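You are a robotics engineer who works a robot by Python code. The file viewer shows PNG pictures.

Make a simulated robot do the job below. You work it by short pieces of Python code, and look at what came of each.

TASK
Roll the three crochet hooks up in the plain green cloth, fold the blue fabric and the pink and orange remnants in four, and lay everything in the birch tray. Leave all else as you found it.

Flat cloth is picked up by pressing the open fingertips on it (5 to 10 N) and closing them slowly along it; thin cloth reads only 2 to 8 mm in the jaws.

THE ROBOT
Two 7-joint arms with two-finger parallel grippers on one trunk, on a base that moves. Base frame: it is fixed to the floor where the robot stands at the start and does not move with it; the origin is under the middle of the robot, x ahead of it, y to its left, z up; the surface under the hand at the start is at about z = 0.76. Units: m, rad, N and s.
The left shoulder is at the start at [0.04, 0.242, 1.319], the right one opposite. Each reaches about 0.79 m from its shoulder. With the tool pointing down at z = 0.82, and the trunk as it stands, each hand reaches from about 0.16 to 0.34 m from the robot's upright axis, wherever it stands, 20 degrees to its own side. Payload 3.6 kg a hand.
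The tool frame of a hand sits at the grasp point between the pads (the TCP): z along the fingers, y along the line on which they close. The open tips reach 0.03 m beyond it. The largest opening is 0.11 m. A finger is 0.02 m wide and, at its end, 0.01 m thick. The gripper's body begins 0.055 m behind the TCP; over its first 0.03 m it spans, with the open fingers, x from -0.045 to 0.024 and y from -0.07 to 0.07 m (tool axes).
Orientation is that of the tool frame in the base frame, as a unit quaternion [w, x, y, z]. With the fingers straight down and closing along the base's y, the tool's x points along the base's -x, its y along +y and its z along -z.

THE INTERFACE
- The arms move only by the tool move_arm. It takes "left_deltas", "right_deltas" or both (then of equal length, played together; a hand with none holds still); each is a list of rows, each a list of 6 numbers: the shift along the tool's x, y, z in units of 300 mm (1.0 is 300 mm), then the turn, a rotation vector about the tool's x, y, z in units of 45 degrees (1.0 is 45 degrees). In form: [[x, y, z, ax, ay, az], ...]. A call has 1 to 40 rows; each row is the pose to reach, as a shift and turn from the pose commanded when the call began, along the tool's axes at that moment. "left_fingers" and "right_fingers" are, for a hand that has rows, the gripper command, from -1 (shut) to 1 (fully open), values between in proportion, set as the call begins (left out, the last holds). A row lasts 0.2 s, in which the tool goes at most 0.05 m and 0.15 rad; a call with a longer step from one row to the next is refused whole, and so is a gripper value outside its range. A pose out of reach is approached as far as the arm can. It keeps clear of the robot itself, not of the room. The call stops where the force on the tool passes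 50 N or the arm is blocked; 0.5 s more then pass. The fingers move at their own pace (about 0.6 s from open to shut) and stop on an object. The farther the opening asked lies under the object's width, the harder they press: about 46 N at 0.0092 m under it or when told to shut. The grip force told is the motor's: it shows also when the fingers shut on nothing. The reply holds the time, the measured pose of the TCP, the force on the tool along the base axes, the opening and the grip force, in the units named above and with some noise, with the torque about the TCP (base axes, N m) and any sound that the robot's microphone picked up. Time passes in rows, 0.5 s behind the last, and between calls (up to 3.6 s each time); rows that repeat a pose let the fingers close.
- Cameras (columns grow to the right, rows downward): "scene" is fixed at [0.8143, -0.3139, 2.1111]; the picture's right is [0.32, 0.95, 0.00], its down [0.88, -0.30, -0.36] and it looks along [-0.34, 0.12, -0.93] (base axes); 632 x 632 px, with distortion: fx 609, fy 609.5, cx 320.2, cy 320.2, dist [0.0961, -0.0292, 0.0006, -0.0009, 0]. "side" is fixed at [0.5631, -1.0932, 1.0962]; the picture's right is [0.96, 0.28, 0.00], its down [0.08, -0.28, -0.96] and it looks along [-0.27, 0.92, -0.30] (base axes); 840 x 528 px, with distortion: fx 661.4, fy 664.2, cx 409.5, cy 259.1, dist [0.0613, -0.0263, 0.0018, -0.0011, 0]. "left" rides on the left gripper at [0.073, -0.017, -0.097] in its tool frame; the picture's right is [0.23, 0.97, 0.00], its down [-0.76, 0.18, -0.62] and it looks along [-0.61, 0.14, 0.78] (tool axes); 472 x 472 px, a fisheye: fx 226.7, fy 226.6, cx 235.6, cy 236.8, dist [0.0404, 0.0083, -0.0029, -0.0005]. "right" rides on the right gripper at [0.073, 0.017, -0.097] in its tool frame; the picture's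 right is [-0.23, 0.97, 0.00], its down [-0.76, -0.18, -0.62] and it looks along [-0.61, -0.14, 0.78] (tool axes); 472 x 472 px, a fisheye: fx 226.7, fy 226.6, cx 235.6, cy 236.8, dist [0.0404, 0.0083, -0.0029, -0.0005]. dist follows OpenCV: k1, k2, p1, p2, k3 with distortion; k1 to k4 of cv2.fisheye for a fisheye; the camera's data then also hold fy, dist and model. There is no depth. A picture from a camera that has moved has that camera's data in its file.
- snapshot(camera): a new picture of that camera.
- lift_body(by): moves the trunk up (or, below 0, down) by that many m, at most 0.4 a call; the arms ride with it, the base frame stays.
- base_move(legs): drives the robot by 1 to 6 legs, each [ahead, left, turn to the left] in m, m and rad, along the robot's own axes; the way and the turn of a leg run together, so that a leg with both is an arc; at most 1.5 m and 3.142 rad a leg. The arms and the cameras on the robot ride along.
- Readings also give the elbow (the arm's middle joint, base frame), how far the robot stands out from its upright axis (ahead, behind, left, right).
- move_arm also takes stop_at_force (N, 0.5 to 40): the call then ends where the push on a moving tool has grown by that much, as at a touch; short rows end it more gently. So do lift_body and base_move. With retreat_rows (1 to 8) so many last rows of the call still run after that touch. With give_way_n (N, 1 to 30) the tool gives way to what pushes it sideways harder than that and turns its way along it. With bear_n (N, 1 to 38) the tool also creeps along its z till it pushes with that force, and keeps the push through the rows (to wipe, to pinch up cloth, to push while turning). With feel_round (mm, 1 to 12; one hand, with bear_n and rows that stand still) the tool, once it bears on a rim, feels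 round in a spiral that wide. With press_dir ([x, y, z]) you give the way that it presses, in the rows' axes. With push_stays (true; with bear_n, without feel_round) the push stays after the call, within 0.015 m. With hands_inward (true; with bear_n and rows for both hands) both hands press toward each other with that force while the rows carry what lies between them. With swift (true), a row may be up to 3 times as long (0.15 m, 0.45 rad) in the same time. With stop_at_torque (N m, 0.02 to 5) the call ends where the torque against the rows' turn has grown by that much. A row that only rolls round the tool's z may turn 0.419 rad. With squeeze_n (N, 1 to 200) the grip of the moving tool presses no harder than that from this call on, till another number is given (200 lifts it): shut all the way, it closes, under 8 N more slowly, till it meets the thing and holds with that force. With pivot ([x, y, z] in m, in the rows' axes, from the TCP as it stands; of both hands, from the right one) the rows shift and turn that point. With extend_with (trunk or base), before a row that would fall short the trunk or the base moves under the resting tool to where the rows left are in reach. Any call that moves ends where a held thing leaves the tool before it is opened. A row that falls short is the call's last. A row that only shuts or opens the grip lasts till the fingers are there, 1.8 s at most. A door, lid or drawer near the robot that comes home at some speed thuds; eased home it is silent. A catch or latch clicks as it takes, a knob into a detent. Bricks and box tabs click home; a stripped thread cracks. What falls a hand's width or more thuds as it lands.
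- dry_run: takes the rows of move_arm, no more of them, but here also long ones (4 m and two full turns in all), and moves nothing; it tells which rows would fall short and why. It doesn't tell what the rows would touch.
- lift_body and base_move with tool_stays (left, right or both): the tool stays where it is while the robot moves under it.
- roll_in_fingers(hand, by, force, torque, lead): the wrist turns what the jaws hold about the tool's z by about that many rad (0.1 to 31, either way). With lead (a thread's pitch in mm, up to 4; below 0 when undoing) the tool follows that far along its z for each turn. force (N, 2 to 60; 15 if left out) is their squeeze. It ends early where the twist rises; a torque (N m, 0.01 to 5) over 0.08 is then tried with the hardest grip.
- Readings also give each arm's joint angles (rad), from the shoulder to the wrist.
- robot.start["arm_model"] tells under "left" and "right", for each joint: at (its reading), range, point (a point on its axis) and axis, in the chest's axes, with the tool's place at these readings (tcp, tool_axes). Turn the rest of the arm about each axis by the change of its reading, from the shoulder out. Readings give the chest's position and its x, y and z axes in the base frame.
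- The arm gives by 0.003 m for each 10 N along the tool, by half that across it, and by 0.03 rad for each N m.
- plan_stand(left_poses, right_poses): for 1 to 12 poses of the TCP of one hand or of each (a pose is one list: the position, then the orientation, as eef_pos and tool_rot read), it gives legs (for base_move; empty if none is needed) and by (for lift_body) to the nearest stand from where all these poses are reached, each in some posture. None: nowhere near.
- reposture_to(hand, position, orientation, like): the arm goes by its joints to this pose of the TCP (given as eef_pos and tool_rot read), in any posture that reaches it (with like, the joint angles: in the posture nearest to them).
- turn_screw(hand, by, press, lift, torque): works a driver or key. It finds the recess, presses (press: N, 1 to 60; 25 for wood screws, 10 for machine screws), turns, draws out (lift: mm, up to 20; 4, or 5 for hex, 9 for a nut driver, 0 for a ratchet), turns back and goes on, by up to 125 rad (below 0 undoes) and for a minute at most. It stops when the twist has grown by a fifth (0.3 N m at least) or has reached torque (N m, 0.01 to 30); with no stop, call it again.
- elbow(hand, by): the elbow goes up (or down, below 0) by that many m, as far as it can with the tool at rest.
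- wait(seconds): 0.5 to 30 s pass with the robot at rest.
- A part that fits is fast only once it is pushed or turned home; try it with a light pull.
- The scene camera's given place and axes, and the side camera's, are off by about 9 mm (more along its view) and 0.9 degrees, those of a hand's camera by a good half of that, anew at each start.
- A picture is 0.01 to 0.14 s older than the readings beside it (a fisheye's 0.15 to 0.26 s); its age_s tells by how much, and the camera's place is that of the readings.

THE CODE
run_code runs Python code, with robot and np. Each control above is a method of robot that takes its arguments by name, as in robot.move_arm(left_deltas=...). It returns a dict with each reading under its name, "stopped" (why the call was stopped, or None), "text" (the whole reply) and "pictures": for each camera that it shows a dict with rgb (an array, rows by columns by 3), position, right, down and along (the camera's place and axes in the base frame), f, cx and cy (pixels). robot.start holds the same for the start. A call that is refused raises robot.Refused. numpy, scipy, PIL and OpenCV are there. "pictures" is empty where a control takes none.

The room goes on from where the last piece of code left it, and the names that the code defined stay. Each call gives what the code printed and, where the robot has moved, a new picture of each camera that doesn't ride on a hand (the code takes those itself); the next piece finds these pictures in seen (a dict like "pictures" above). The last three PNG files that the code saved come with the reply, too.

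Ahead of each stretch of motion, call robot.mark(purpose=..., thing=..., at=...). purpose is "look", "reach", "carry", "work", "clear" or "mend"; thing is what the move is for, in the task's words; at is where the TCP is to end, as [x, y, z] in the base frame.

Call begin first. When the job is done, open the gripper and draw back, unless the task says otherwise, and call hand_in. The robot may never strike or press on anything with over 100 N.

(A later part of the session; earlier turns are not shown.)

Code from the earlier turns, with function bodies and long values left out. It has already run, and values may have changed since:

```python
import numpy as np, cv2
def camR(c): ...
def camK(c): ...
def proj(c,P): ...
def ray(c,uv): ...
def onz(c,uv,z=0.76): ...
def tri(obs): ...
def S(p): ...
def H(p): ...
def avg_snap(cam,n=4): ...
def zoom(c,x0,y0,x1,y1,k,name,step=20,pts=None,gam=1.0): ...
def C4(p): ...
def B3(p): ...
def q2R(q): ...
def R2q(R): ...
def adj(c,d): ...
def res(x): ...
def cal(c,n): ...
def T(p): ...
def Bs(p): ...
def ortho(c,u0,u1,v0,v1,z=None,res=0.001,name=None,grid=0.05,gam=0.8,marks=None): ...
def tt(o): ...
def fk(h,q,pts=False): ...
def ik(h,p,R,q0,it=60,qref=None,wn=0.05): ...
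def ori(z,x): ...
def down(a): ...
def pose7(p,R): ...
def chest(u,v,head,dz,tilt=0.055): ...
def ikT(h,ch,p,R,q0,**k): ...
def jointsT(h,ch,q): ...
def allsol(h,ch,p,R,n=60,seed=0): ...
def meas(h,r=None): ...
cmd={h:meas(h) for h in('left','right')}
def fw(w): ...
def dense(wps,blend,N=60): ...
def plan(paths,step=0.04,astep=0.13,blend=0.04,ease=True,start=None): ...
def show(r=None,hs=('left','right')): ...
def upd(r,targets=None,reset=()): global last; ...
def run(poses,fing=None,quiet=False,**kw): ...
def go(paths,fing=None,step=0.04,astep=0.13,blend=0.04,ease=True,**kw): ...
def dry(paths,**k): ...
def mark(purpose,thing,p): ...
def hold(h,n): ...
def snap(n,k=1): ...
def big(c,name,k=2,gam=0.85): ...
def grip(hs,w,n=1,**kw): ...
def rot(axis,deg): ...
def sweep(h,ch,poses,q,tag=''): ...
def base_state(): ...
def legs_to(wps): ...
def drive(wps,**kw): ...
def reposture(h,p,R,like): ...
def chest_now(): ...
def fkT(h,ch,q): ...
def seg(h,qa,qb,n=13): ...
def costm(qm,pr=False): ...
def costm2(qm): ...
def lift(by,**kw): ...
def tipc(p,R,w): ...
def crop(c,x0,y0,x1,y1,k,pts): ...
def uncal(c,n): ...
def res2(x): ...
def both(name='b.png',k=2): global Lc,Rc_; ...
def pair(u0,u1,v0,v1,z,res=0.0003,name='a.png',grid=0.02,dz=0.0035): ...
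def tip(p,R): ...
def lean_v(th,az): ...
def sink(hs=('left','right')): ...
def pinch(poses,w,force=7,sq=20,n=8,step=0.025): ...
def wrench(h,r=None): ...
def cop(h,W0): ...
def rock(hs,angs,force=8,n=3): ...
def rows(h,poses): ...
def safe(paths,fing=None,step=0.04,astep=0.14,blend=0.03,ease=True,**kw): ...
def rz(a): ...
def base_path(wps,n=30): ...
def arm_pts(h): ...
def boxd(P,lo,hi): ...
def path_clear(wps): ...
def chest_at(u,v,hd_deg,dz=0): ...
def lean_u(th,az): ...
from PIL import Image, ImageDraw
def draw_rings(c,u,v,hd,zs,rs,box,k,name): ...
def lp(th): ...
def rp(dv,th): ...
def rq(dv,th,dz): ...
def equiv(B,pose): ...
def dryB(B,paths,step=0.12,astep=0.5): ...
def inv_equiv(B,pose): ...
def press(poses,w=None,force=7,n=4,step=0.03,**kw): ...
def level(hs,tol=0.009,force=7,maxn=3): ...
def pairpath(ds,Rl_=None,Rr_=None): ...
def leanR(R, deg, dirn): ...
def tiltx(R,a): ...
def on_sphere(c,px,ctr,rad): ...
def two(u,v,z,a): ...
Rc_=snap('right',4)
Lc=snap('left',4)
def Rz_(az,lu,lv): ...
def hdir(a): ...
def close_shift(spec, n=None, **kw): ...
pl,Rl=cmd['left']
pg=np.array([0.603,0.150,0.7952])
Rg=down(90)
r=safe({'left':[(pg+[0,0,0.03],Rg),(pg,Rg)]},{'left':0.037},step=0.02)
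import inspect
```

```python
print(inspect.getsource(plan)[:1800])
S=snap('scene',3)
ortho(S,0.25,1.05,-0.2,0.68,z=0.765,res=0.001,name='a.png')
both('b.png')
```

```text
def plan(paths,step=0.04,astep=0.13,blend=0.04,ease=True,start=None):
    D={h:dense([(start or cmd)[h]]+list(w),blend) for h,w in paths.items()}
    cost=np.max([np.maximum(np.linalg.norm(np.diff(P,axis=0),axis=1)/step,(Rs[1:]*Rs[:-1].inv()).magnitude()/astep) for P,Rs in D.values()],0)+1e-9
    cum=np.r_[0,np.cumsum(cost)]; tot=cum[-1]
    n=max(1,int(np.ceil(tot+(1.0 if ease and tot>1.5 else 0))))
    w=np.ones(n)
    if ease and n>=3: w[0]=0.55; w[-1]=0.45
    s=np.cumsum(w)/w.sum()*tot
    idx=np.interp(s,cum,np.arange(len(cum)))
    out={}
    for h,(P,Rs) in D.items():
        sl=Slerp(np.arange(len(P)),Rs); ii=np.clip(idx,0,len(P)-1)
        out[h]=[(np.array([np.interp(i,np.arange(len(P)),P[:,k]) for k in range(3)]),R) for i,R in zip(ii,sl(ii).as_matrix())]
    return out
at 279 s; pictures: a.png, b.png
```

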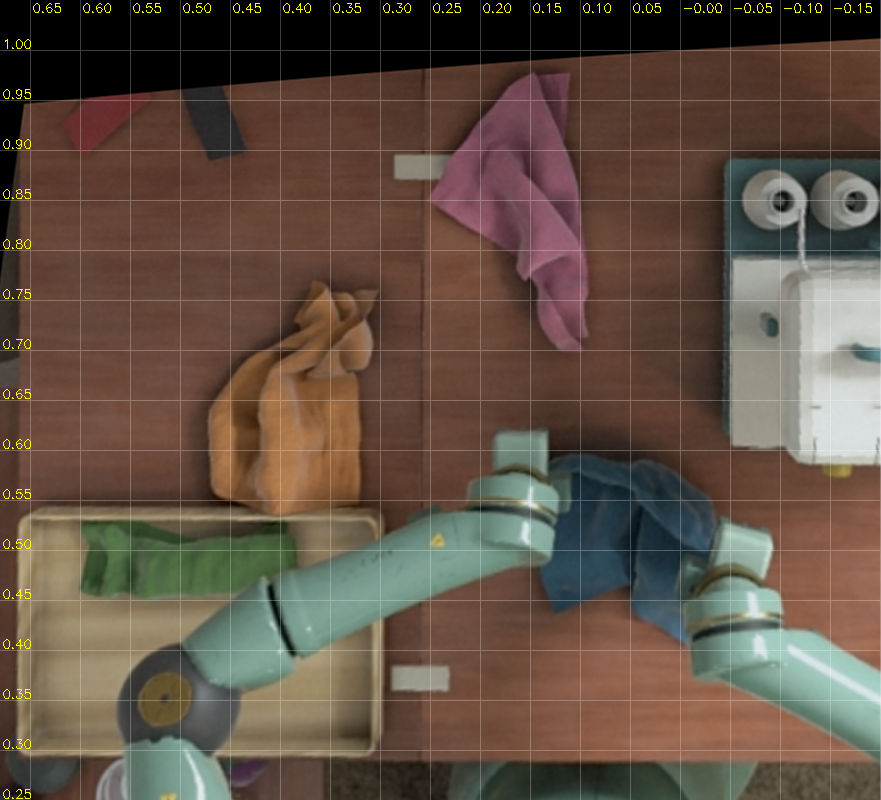

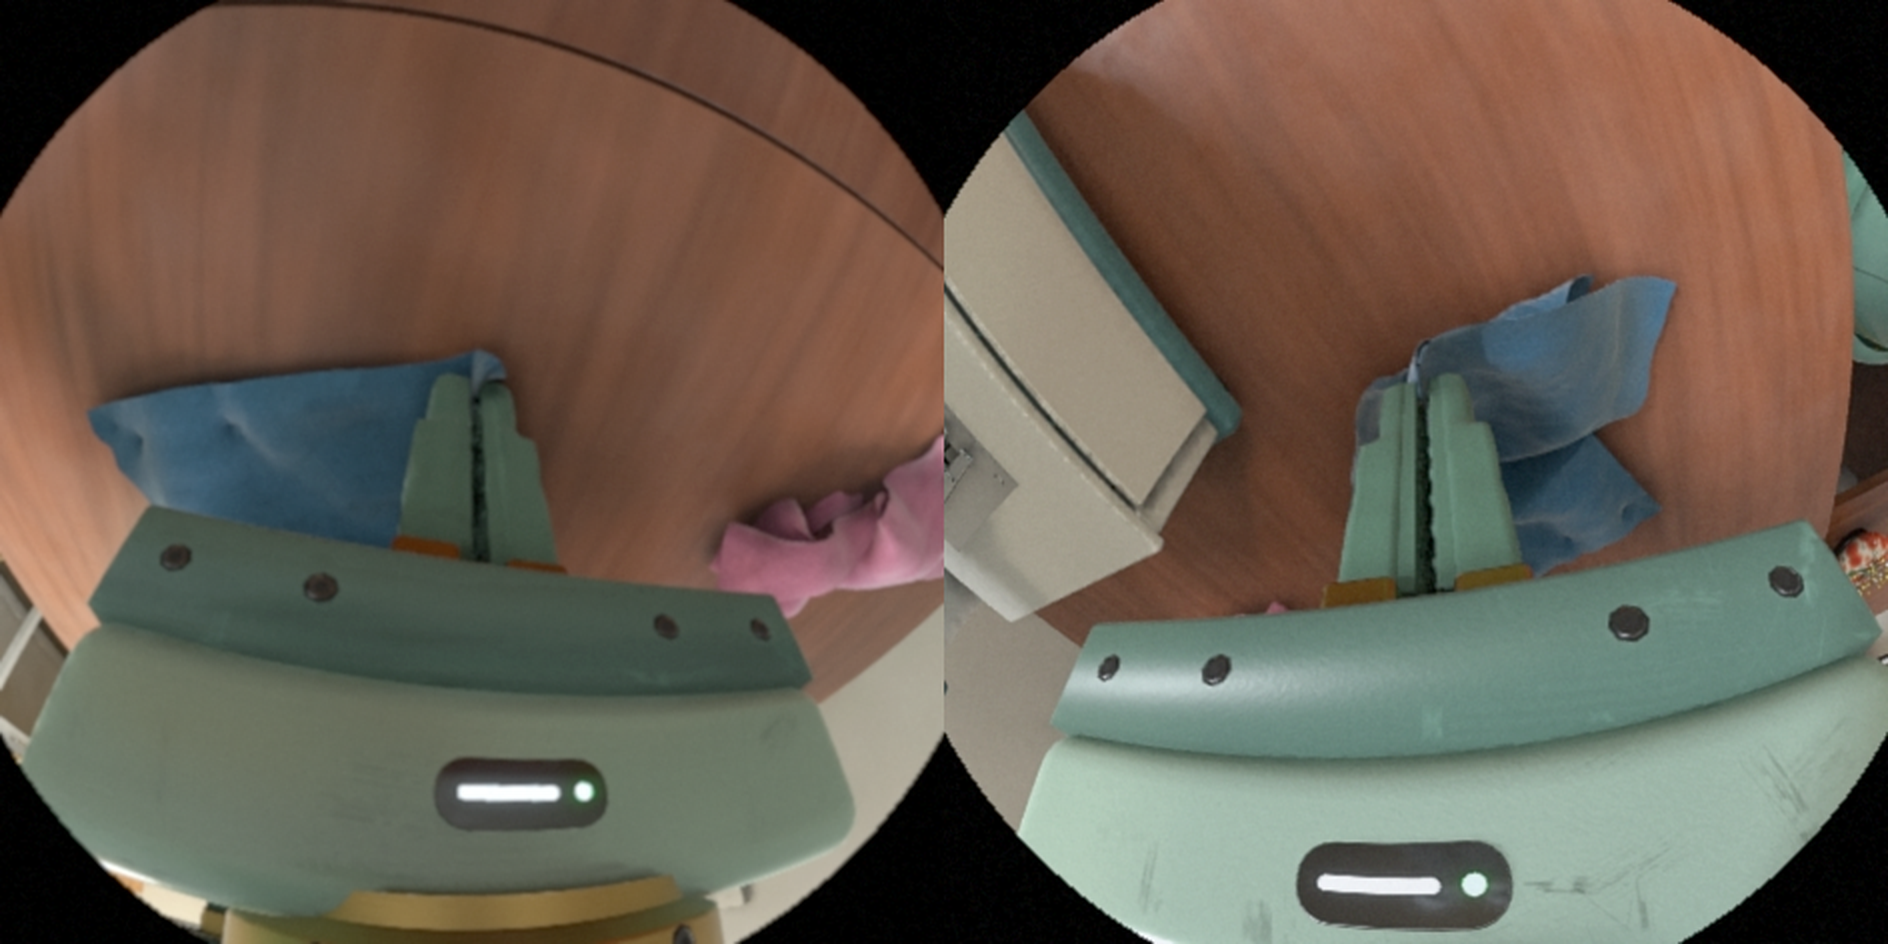

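```python
azs=79; d=np.array([np.cos(np.radians(azs)),np.sin(np.radians(azs)),0]); nn=np.array([d[1],-d[0],0])
Rl=down(azs); Rr=down(azs+180)
prf=np.array([0.543,-0.025,0.0]); plf=prf+0.232*d+np.array([0.009,0.0,0.003])
pr=prf-0.165*nn; pl=plf-0.165*nn
print(pr,pl)
mark('mend','blue fabric',pl+[0,0,0.985])
r=safe({'left':[(np.array([0.575,0.175,0.90]),down(85)),(pl+[0.05,-0.01,0.975],Rl),(pl+[0,0,0.985],Rl)],
        'right':[(np.array([0.51,-0.03,0.92]),down(257)),(pr+[0.05,-0.01,0.975],Rr),(pr+[0,0,0.985],Rr)]},step=0.025,blend=0.04)
both('b.png'); Sd=snap('side'); zoom(Sd,250,100,650,420,3,'a.png',gam=0.8)
```

```text
[0.381  0.0065 0.    ] [0.4343 0.2342 0.003 ]
t 282.3 stopped: None
  left p [0.4337 0.2346 0.9875] z [ 0.003 -0.003 -1.   ] x [ 0.19   0.982 -0.002] w 0.0021 g 19.0 F [-0.9 -0.8  0. ] q [ 1.65  0.91 -1.59  2.42  2.1  -1.89  0.53] el [0.44 0.52 1.18]
  right p [0.3808 0.0073 0.9852] z [-0.004  0.001 -1.   ] x [-0.19  -0.982 -0.   ] w 0.0021 g 18.3 F [0.3 1.5 0.3] q [ 1.52  0.39 -1.47  2.24  2.17 -2.1   0.99] el [ 0.38 -0.28  1.14]
   left joints allow a turn about the tool's z of: [4.014, -2.618] | right joints allow a turn about the tool's z of: [3.316, -4.363]
at 283 s; pictures: scene, side, b.png, a.png
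```

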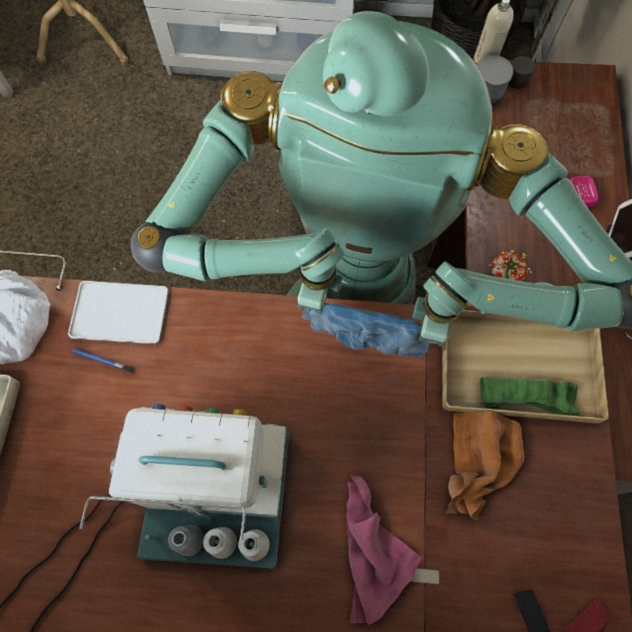

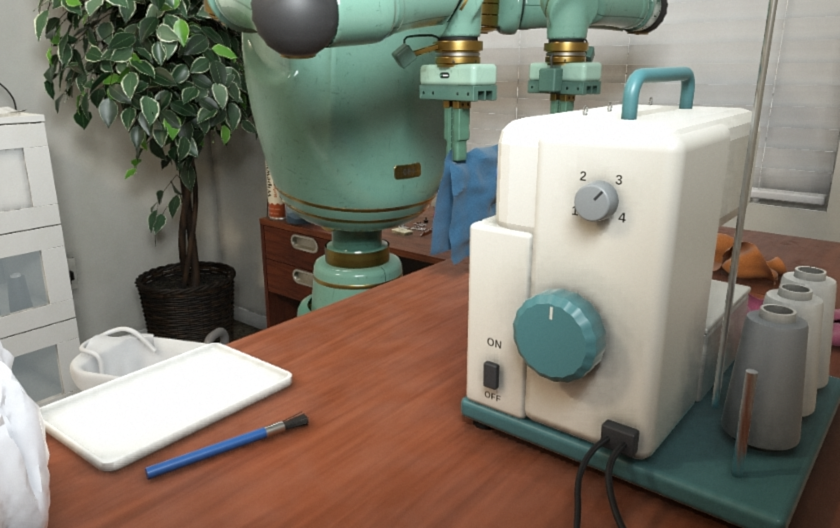

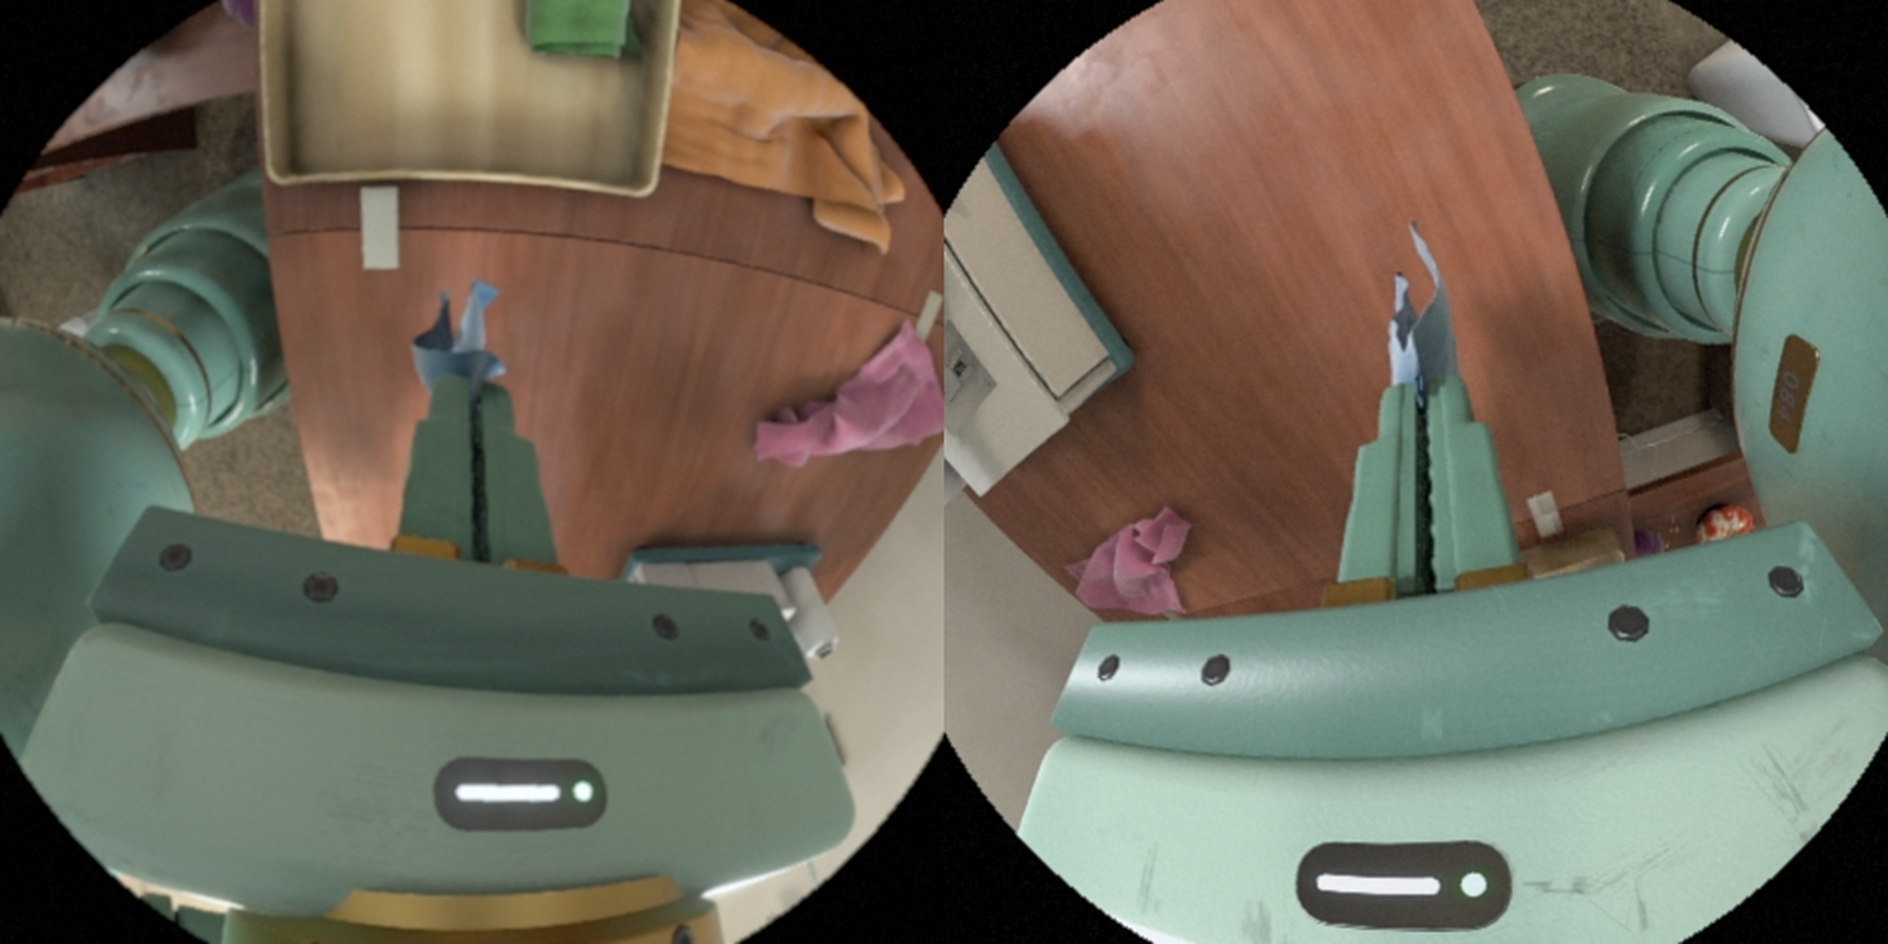

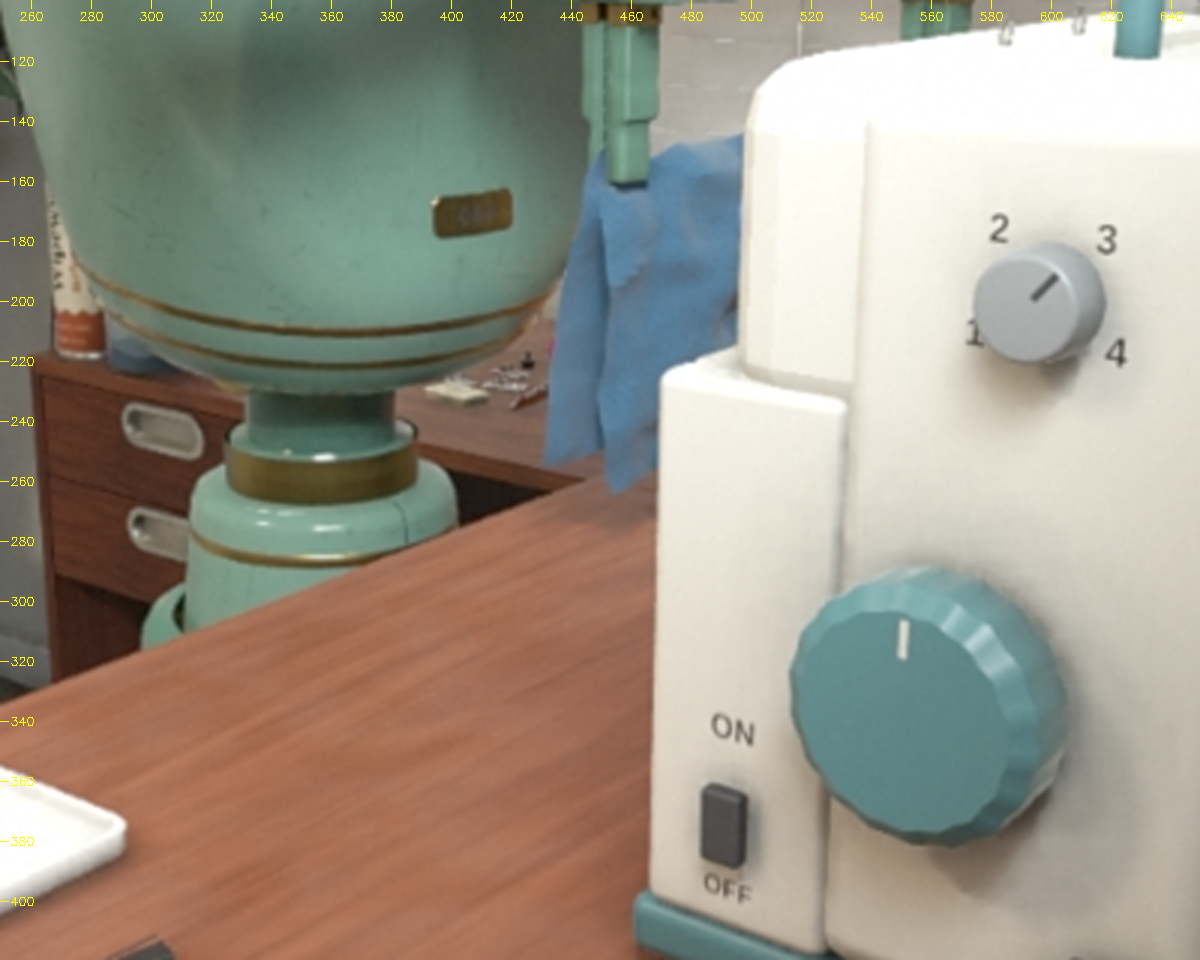

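```python
S=snap('scene',3)
zoom(S,280,270,460,380,6,'a.png',gam=0.9)
Sd=snap('side',2)
for px in [(432,254),(454,264),(449,152)]:
    for v in (-0.02,0.0,0.02):
        # ray-plane intersection with v=const
        a=T(onz(Sd,px,0.9)); o=T(Sd['position']); t=(v-o[1])/(a[1]-o[1]); print(px,v,(o+t*(a-o)).round(3))
```

```text
Traceback (most recent call last):
  File "code117", line 8, in <module>
    a=T(onz(Sd,px,0.9)); o=T(Sd['position']); t=(v-o[1])/(a[1]-o[1]); print(px,v,(o+t*(a-o)).round(3))
                                                          ~^^^
IndexError: index 1 is out of bounds for axis 0 with size 1
at 284 s; pictures: a.png
```

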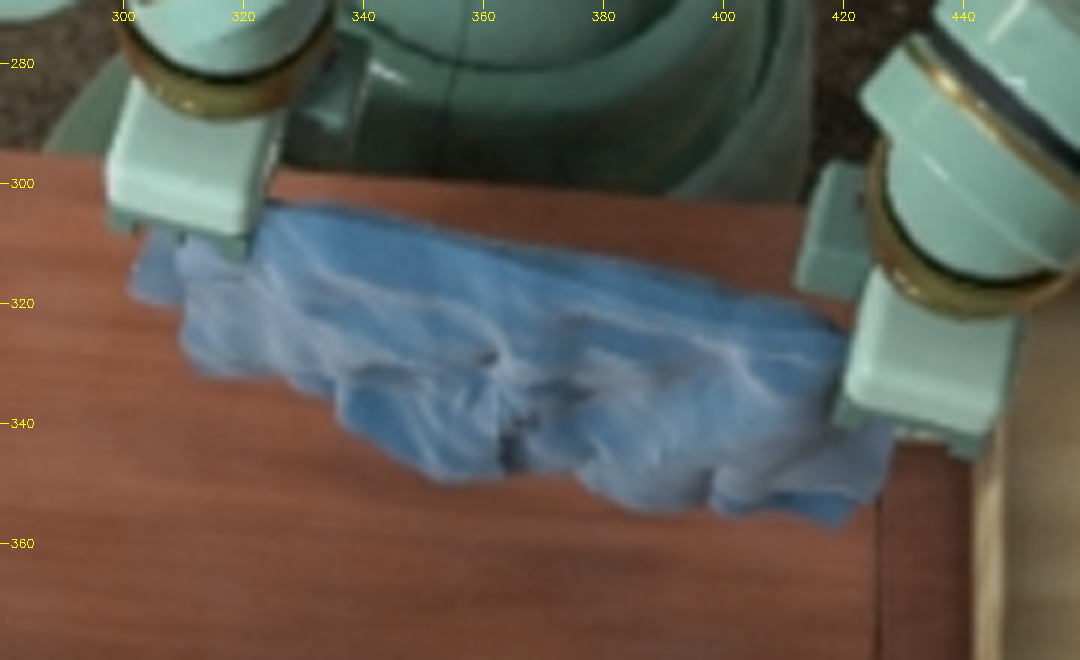

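```python
def dry(paths,start=None):
    a={h+'_deltas':rows(h,v) for h,v in paths.items()}
    return robot.dry_run(**a)['text']
def strip_test(c,azs,W=0.165,Lg=0.28,verbose=True):
    d=np.array([np.cos(np.radians(azs)),np.sin(np.radians(azs)),0]); n=np.array([d[1],-d[0],0]); c=np.array([c[0],c[1],0.0])
    P=lambda a,b,z: c+a*d+b*n+[0,0,z]
    b=W/2-0.02
    L=[(P(0.116,W/2,0.80),down(azs)),(P(0.125,W/2,0.86),down(azs-45)),(P(Lg/2,b,0.85),down(azs-90)),(P(Lg/2,b,0.795),down(azs-90)),(P(0.08,b,0.88),down(azs-90)),(P(0,b,0.90),down(azs-90)),(P(-0.07,b,0.86),down(azs-90)),(P(-0.12,b,0.805),down(azs-90))]
    R_=[(P(-0.116,W/2,0.80),down(azs+180)),(P(-0.05,0,0.86),down(azs+135)),(P(Lg/2,-b,0.85),down(azs+90)),(P(Lg/2,-b,0.795),down(azs+90)),(P(0.08,-b,0.88),down(azs+90)),(P(0,-b,0.90),down(azs+90)),(P(-0.07,-b,0.86),down(azs+90)),(P(-0.12,-b,0.805),down(azs+90))]
    t=dry({'left':L,'right':R_})
    print(c[:2],azs,'| Lend',L[-1][0][:2].round(3),'cam',(L[-1][0]+0.11*n)[:2].round(3),'Rgrasp',R_[3][0][:2].round(3),'Rlay',R_[0][0][:2].round(3),'\n   ',t[:400])
for c,a in [((0.485,0.11),79),((0.47,0.08),79),((0.45,0.05),79),((0.455,0.04),75),((0.47,0.06),70),((0.48,0.08),60),((0.49,0.10),50)]:
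    strip_test(c,a)
```

```text
[0.485 0.11 ] 79 | Lend [ 0.523 -0.02 ] cam [ 0.631 -0.041] Rgrasp [0.45  0.259] Rlay [ 0.544 -0.02 ] 
    right hand would fall short: row 3, 4 (row 3: joint 2 at its end (1 is at the shoulder); short by 0.016 m and 0.052 rad; another posture of the arm reaches the last pose; with extend_with the robot looks for a place from which the rows are in reach)
[0.47 0.08] 79 | Lend [ 0.508 -0.05 ] cam [ 0.616 -0.071] Rgrasp [0.435 0.229] Rlay [ 0.529 -0.05 ] 
    every row is in reach
[0.45 0.05] 79 | Lend [ 0.488 -0.08 ] cam [ 0.596 -0.101] Rgrasp [0.415 0.199] Rlay [ 0.509 -0.08 ] 
    every row is in reach
[0.455 0.04 ] 75 | Lend [ 0.484 -0.092] cam [ 0.591 -0.121] Rgrasp [0.431 0.191] Rlay [ 0.505 -0.093] 
    every row is in reach
[0.47 0.06] 70 | Lend [ 0.488 -0.074] cam [ 0.591 -0.112] Rgrasp [0.459 0.213] Rlay [ 0.508 -0.077] 
    every row is in reach
[0.48 0.08] 60 | Lend [ 0.474 -0.055] cam [ 0.569 -0.11 ] Rgrasp [0.496 0.232] Rlay [ 0.493 -0.062] 
    left hand would fall short: row 4 (row 4: the arm would meet the other arm; short by 0.052 m and 0.0 rad; another posture of the arm reaches the last pose; with extend_with the robot looks for a place from which the rows are in reach)
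right hand would fall short: row 3, 4 (row 3: joint 2 at its end (1 is at the shoulder); short by 0.006 m and 0.017 rad; another posture of the arm reaches the last 
[0.49 0.1 ] 50 | Lend [ 0.461 -0.032] cam [ 0.545 -0.103] Rgrasp [0.532 0.247] Rlay [ 0.479 -0.042] 
    left hand would fall short: row 5 (row 5: the arm would meet the other arm; short by 0.093 m and 0.0 rad; another posture of the arm reaches the last pose; with extend_with the robot looks for a place from which the rows are in reach)
right hand would fall short: row 3, 4, 5 (row 3: the arm would meet the other arm; short by 0.056 m and 0.227 rad; another posture of the arm reaches the last pose;
at 284 s; pictures: scene, side
```

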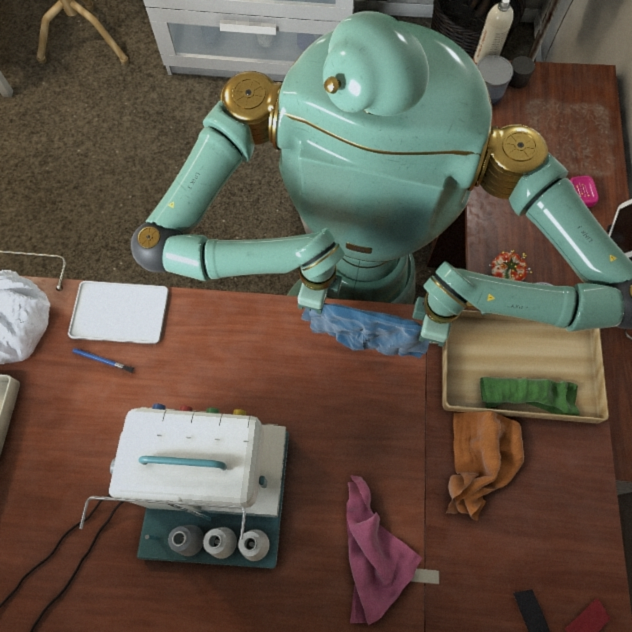

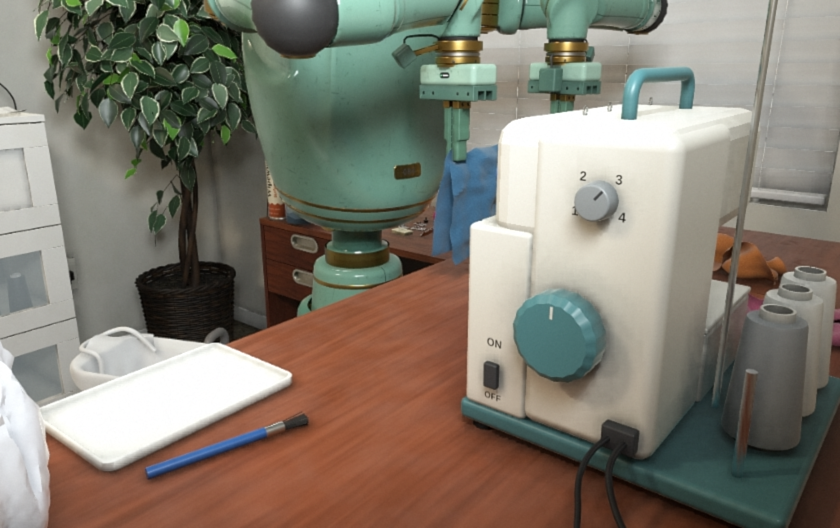

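```python
strip_test((0.46,0.065),73)
azs=73; d=np.array([np.cos(np.radians(azs)),np.sin(np.radians(azs)),0]); nn=np.array([d[1],-d[0],0]); c=np.array([0.46,0.065,0])
Rl=down(azs); Rr=down(azs+180)
prf=c-0.116*d+0.0825*nn; plf=prf+0.233*d+np.array([0.009,-0.002,0.003])
pr=prf.copy(); pl=plf.copy()
ds=[-0.172*nn+[0,0,0.965],-0.150*nn+[0,0,0.935],-0.10*nn+[0,0,0.885],-0.05*nn+[0,0,0.835],-0.018*nn+[0,0,0.806],np.array([0,0,0.798])]
mark('mend','blue fabric',pl+ds[-1])
r=safe(pairpath(ds),step=0.022,blend=0.02)
both('b.png'); S=snap('scene',3); ortho(S,0.28,0.68,-0.2,0.32,z=0.765,res=0.0005,name='a.png')
```

```text
[0.46  0.065] 73 | Lend [ 0.485 -0.068] cam [ 0.59 -0.1 ] Rgrasp [0.441 0.217] Rlay [ 0.505 -0.07 ] 
    every row is in reach
t 287.2 stopped: None
  left p [0.5818 0.1503 0.8008] z [-0.001 -0.001 -1.   ] x [ 0.29   0.957 -0.002] w 0.0021 g 19.4 F [-1.2 -2.4 -0.1] q [ 1.24  0.46 -1.54  1.48  1.65 -1.61 -0.16] el [0.46 0.4  1.07]
  right p [ 0.5045 -0.0697  0.7974] z [ 0.    -0.003 -1.   ] x [-0.296 -0.955  0.003] w 0.0021 g 18.1 F [0.9 3.2 1.1] q [ 1.05  0.44 -1.35  1.61  1.56 -1.83  0.25] el [ 0.32 -0.29  1.02]
   left joints allow a turn about the tool's z of: [2.793, -3.142] | right joints allow a turn about the tool's z of: [2.793, -3.142]
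at 287 s; pictures: scene, side, b.png, a.png
```

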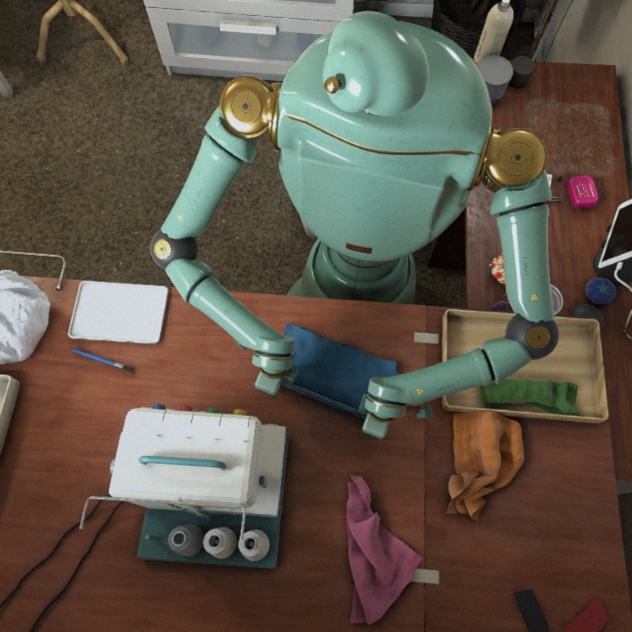

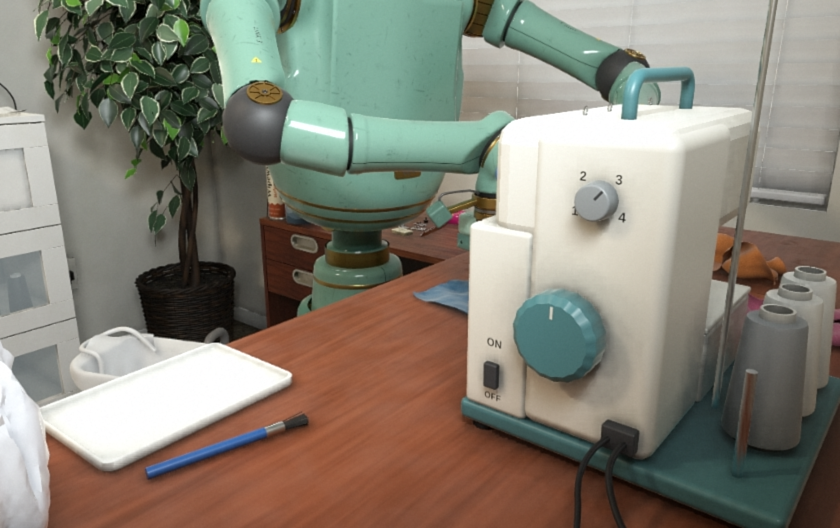

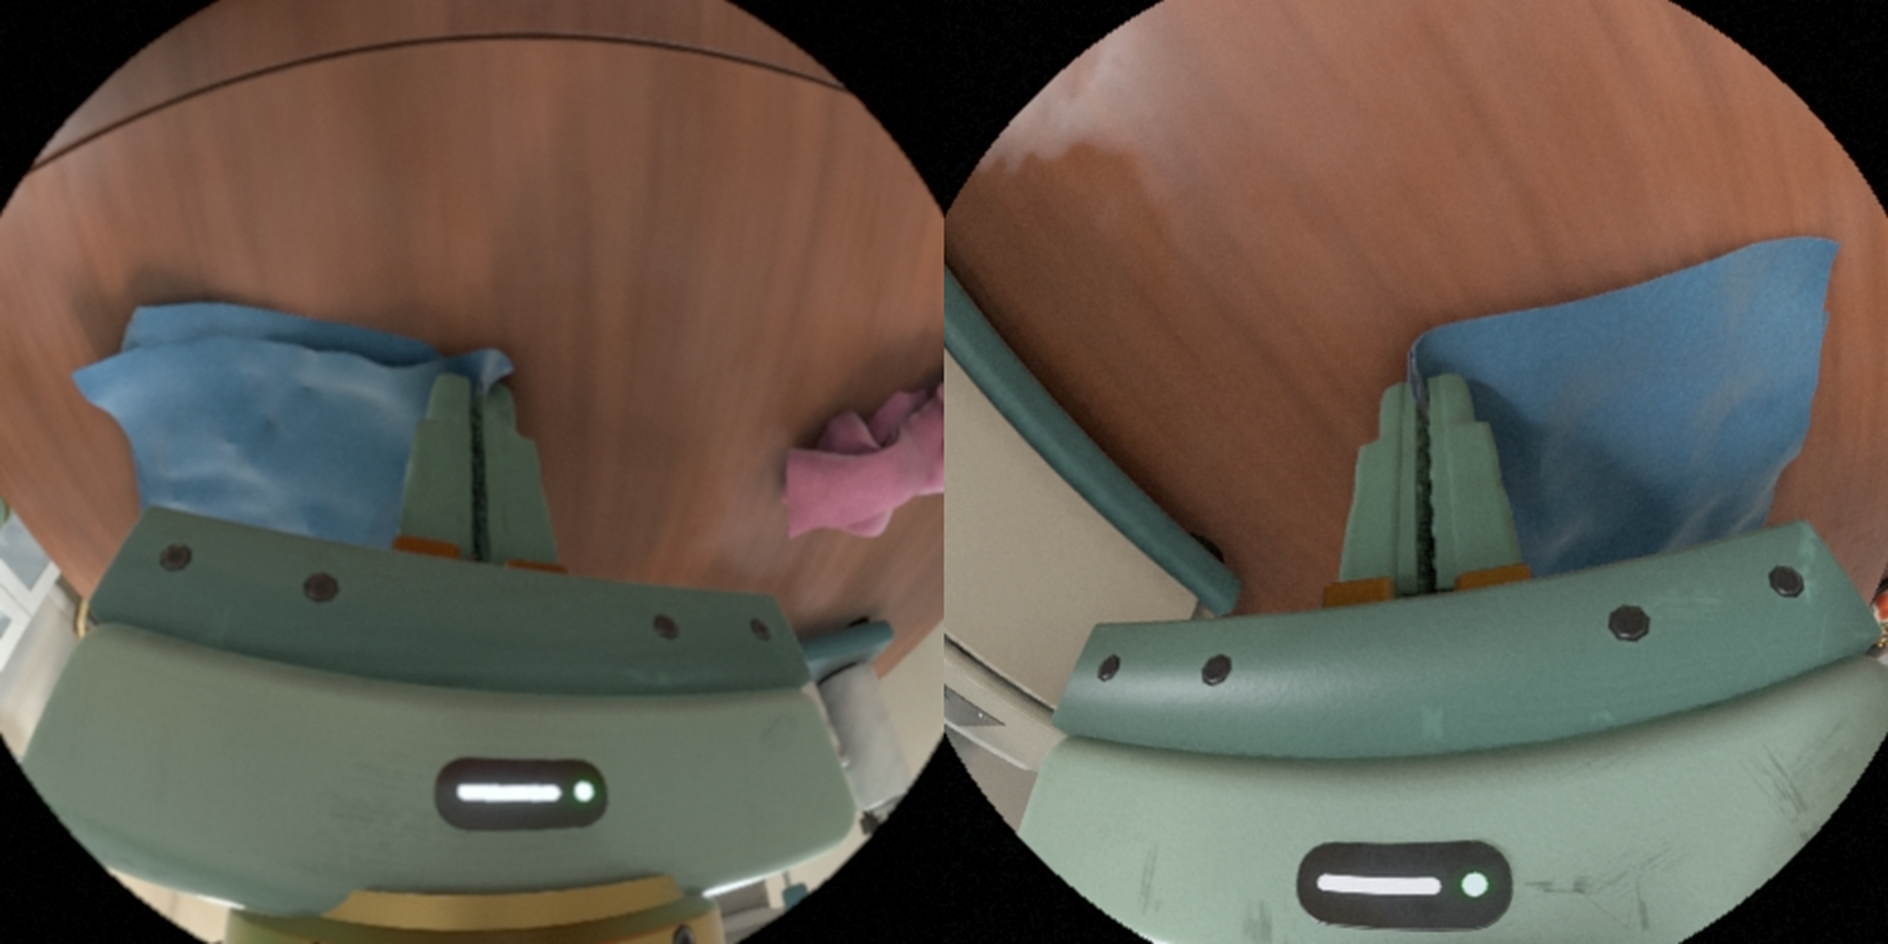

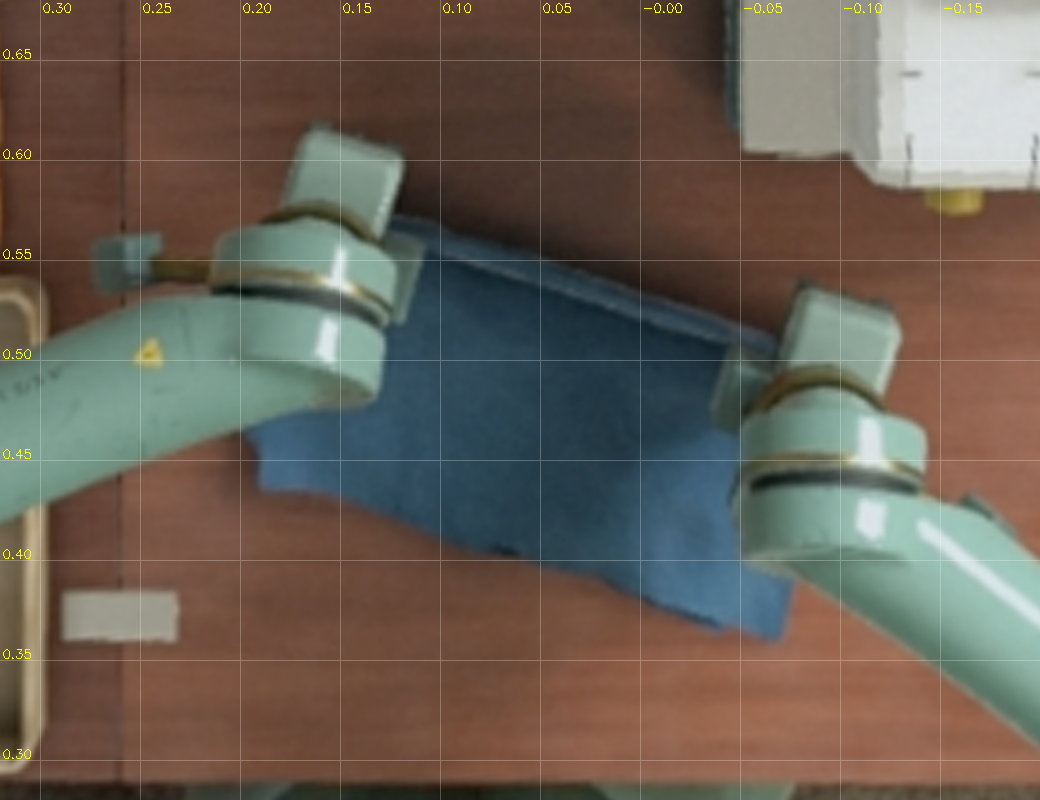

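```python
pl=cmd['left'][0].copy(); pr=cmd['right'][0].copy()
mark('clear','blue fabric',pl+0.02*nn+[0,0,0.05])
r=safe(pairpath([0.002*nn+[0,0,0.001],0.006*nn+[0,0,0.003],0.024*nn+[0,0,0.008],0.026*nn+[0,0,0.05]]),{'left':0.03,'right':0.03},step=0.012,blend=0.008,squeeze_n=20)
S=snap('scene',2); ortho(S,0.28,0.68,-0.2,0.32,z=0.765,res=0.0005,name='a.png'); both('b.png')
```

```text
t 289.0 stopped: None
  left p [0.6064 0.1438 0.8511] z [ 0.001 -0.001 -1.   ] x [ 0.29   0.957 -0.001] w 0.0299 g 0.1 F [-0.3  0.2  0.1] q [ 1.34  0.45 -1.51  1.45  1.77 -1.71 -0.15] el [0.48 0.4  1.09]
  right p [ 0.5304 -0.0775  0.8482] z [ 0.    -0.003 -1.   ] x [-0.294 -0.956  0.003] w 0.0299 g 0.1 F [0.5 0.4 0. ] q [ 1.17  0.44 -1.33  1.6   1.71 -1.92  0.26] el [ 0.33 -0.29  1.05]
   left joints allow a turn about the tool's z of: [2.793, -3.142] | right joints allow a turn about the tool's z of: [2.793, -3.316]
at 289 s; pictures: scene, side, a.png, b.png
```

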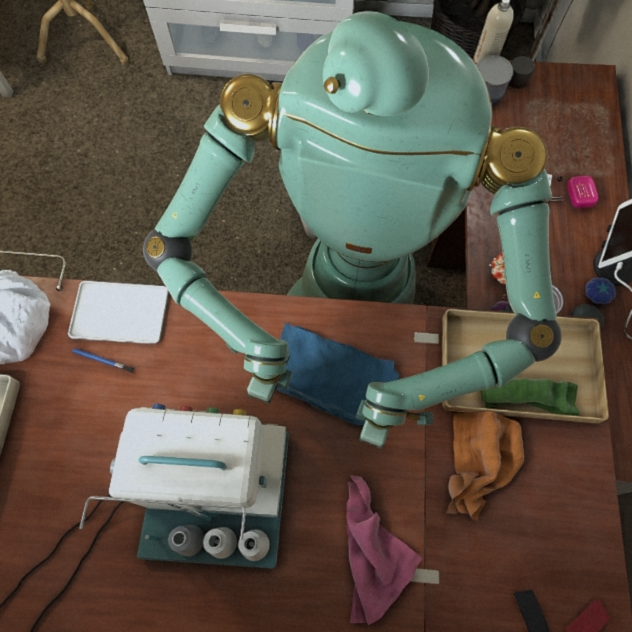

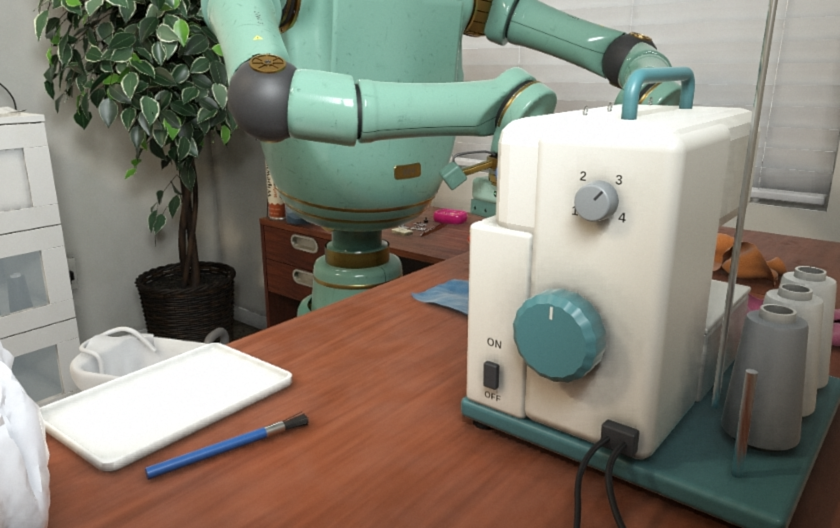

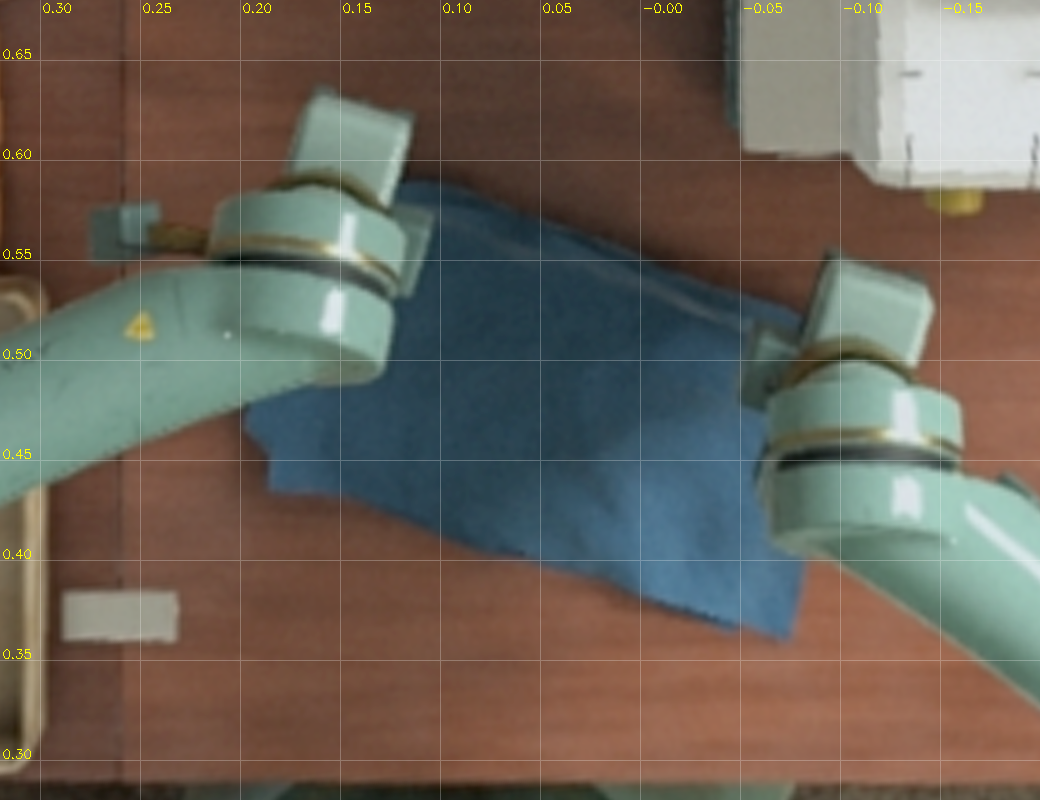

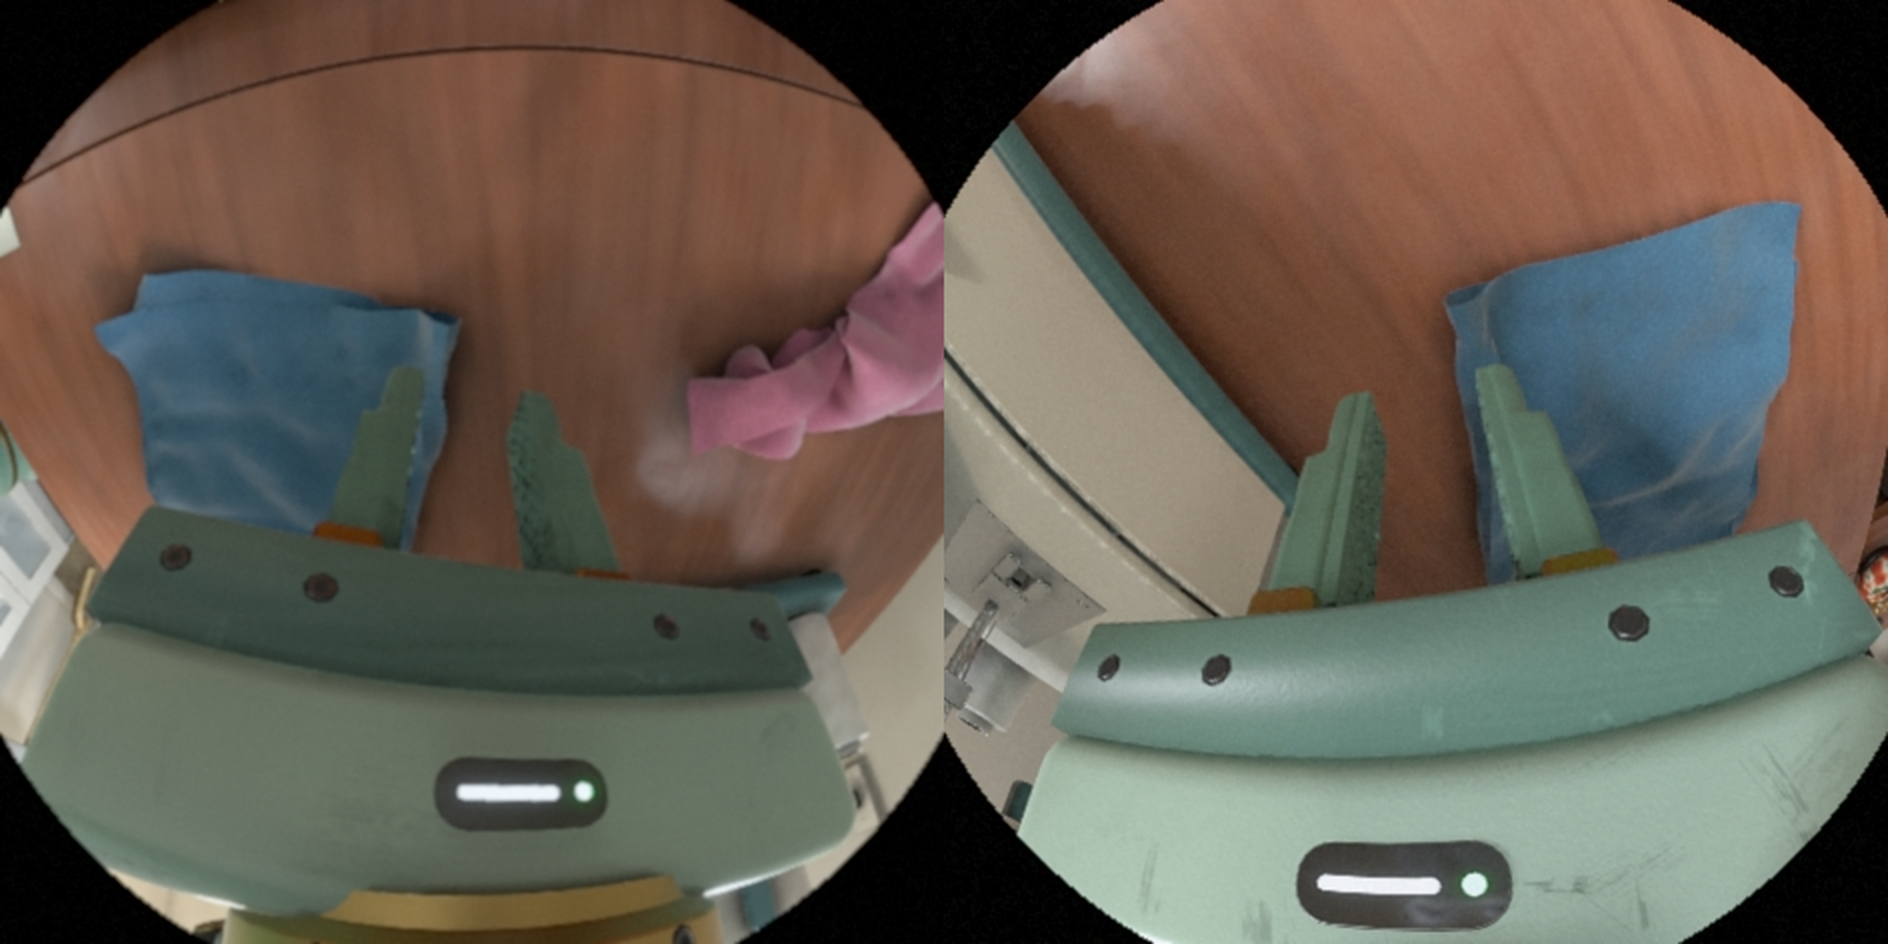

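```python
a=ortho(Lc,0.40,0.64,0.04,0.26,z=0.768,res=0.0003,grid=0.02); b=ortho(Rc_,0.33,0.57,-0.16,0.06,z=0.765,res=0.0003,grid=0.02)
Image.fromarray(np.hstack([a,b])).save('a.png')
```

```text
at 289 s; pictures: a.png
```

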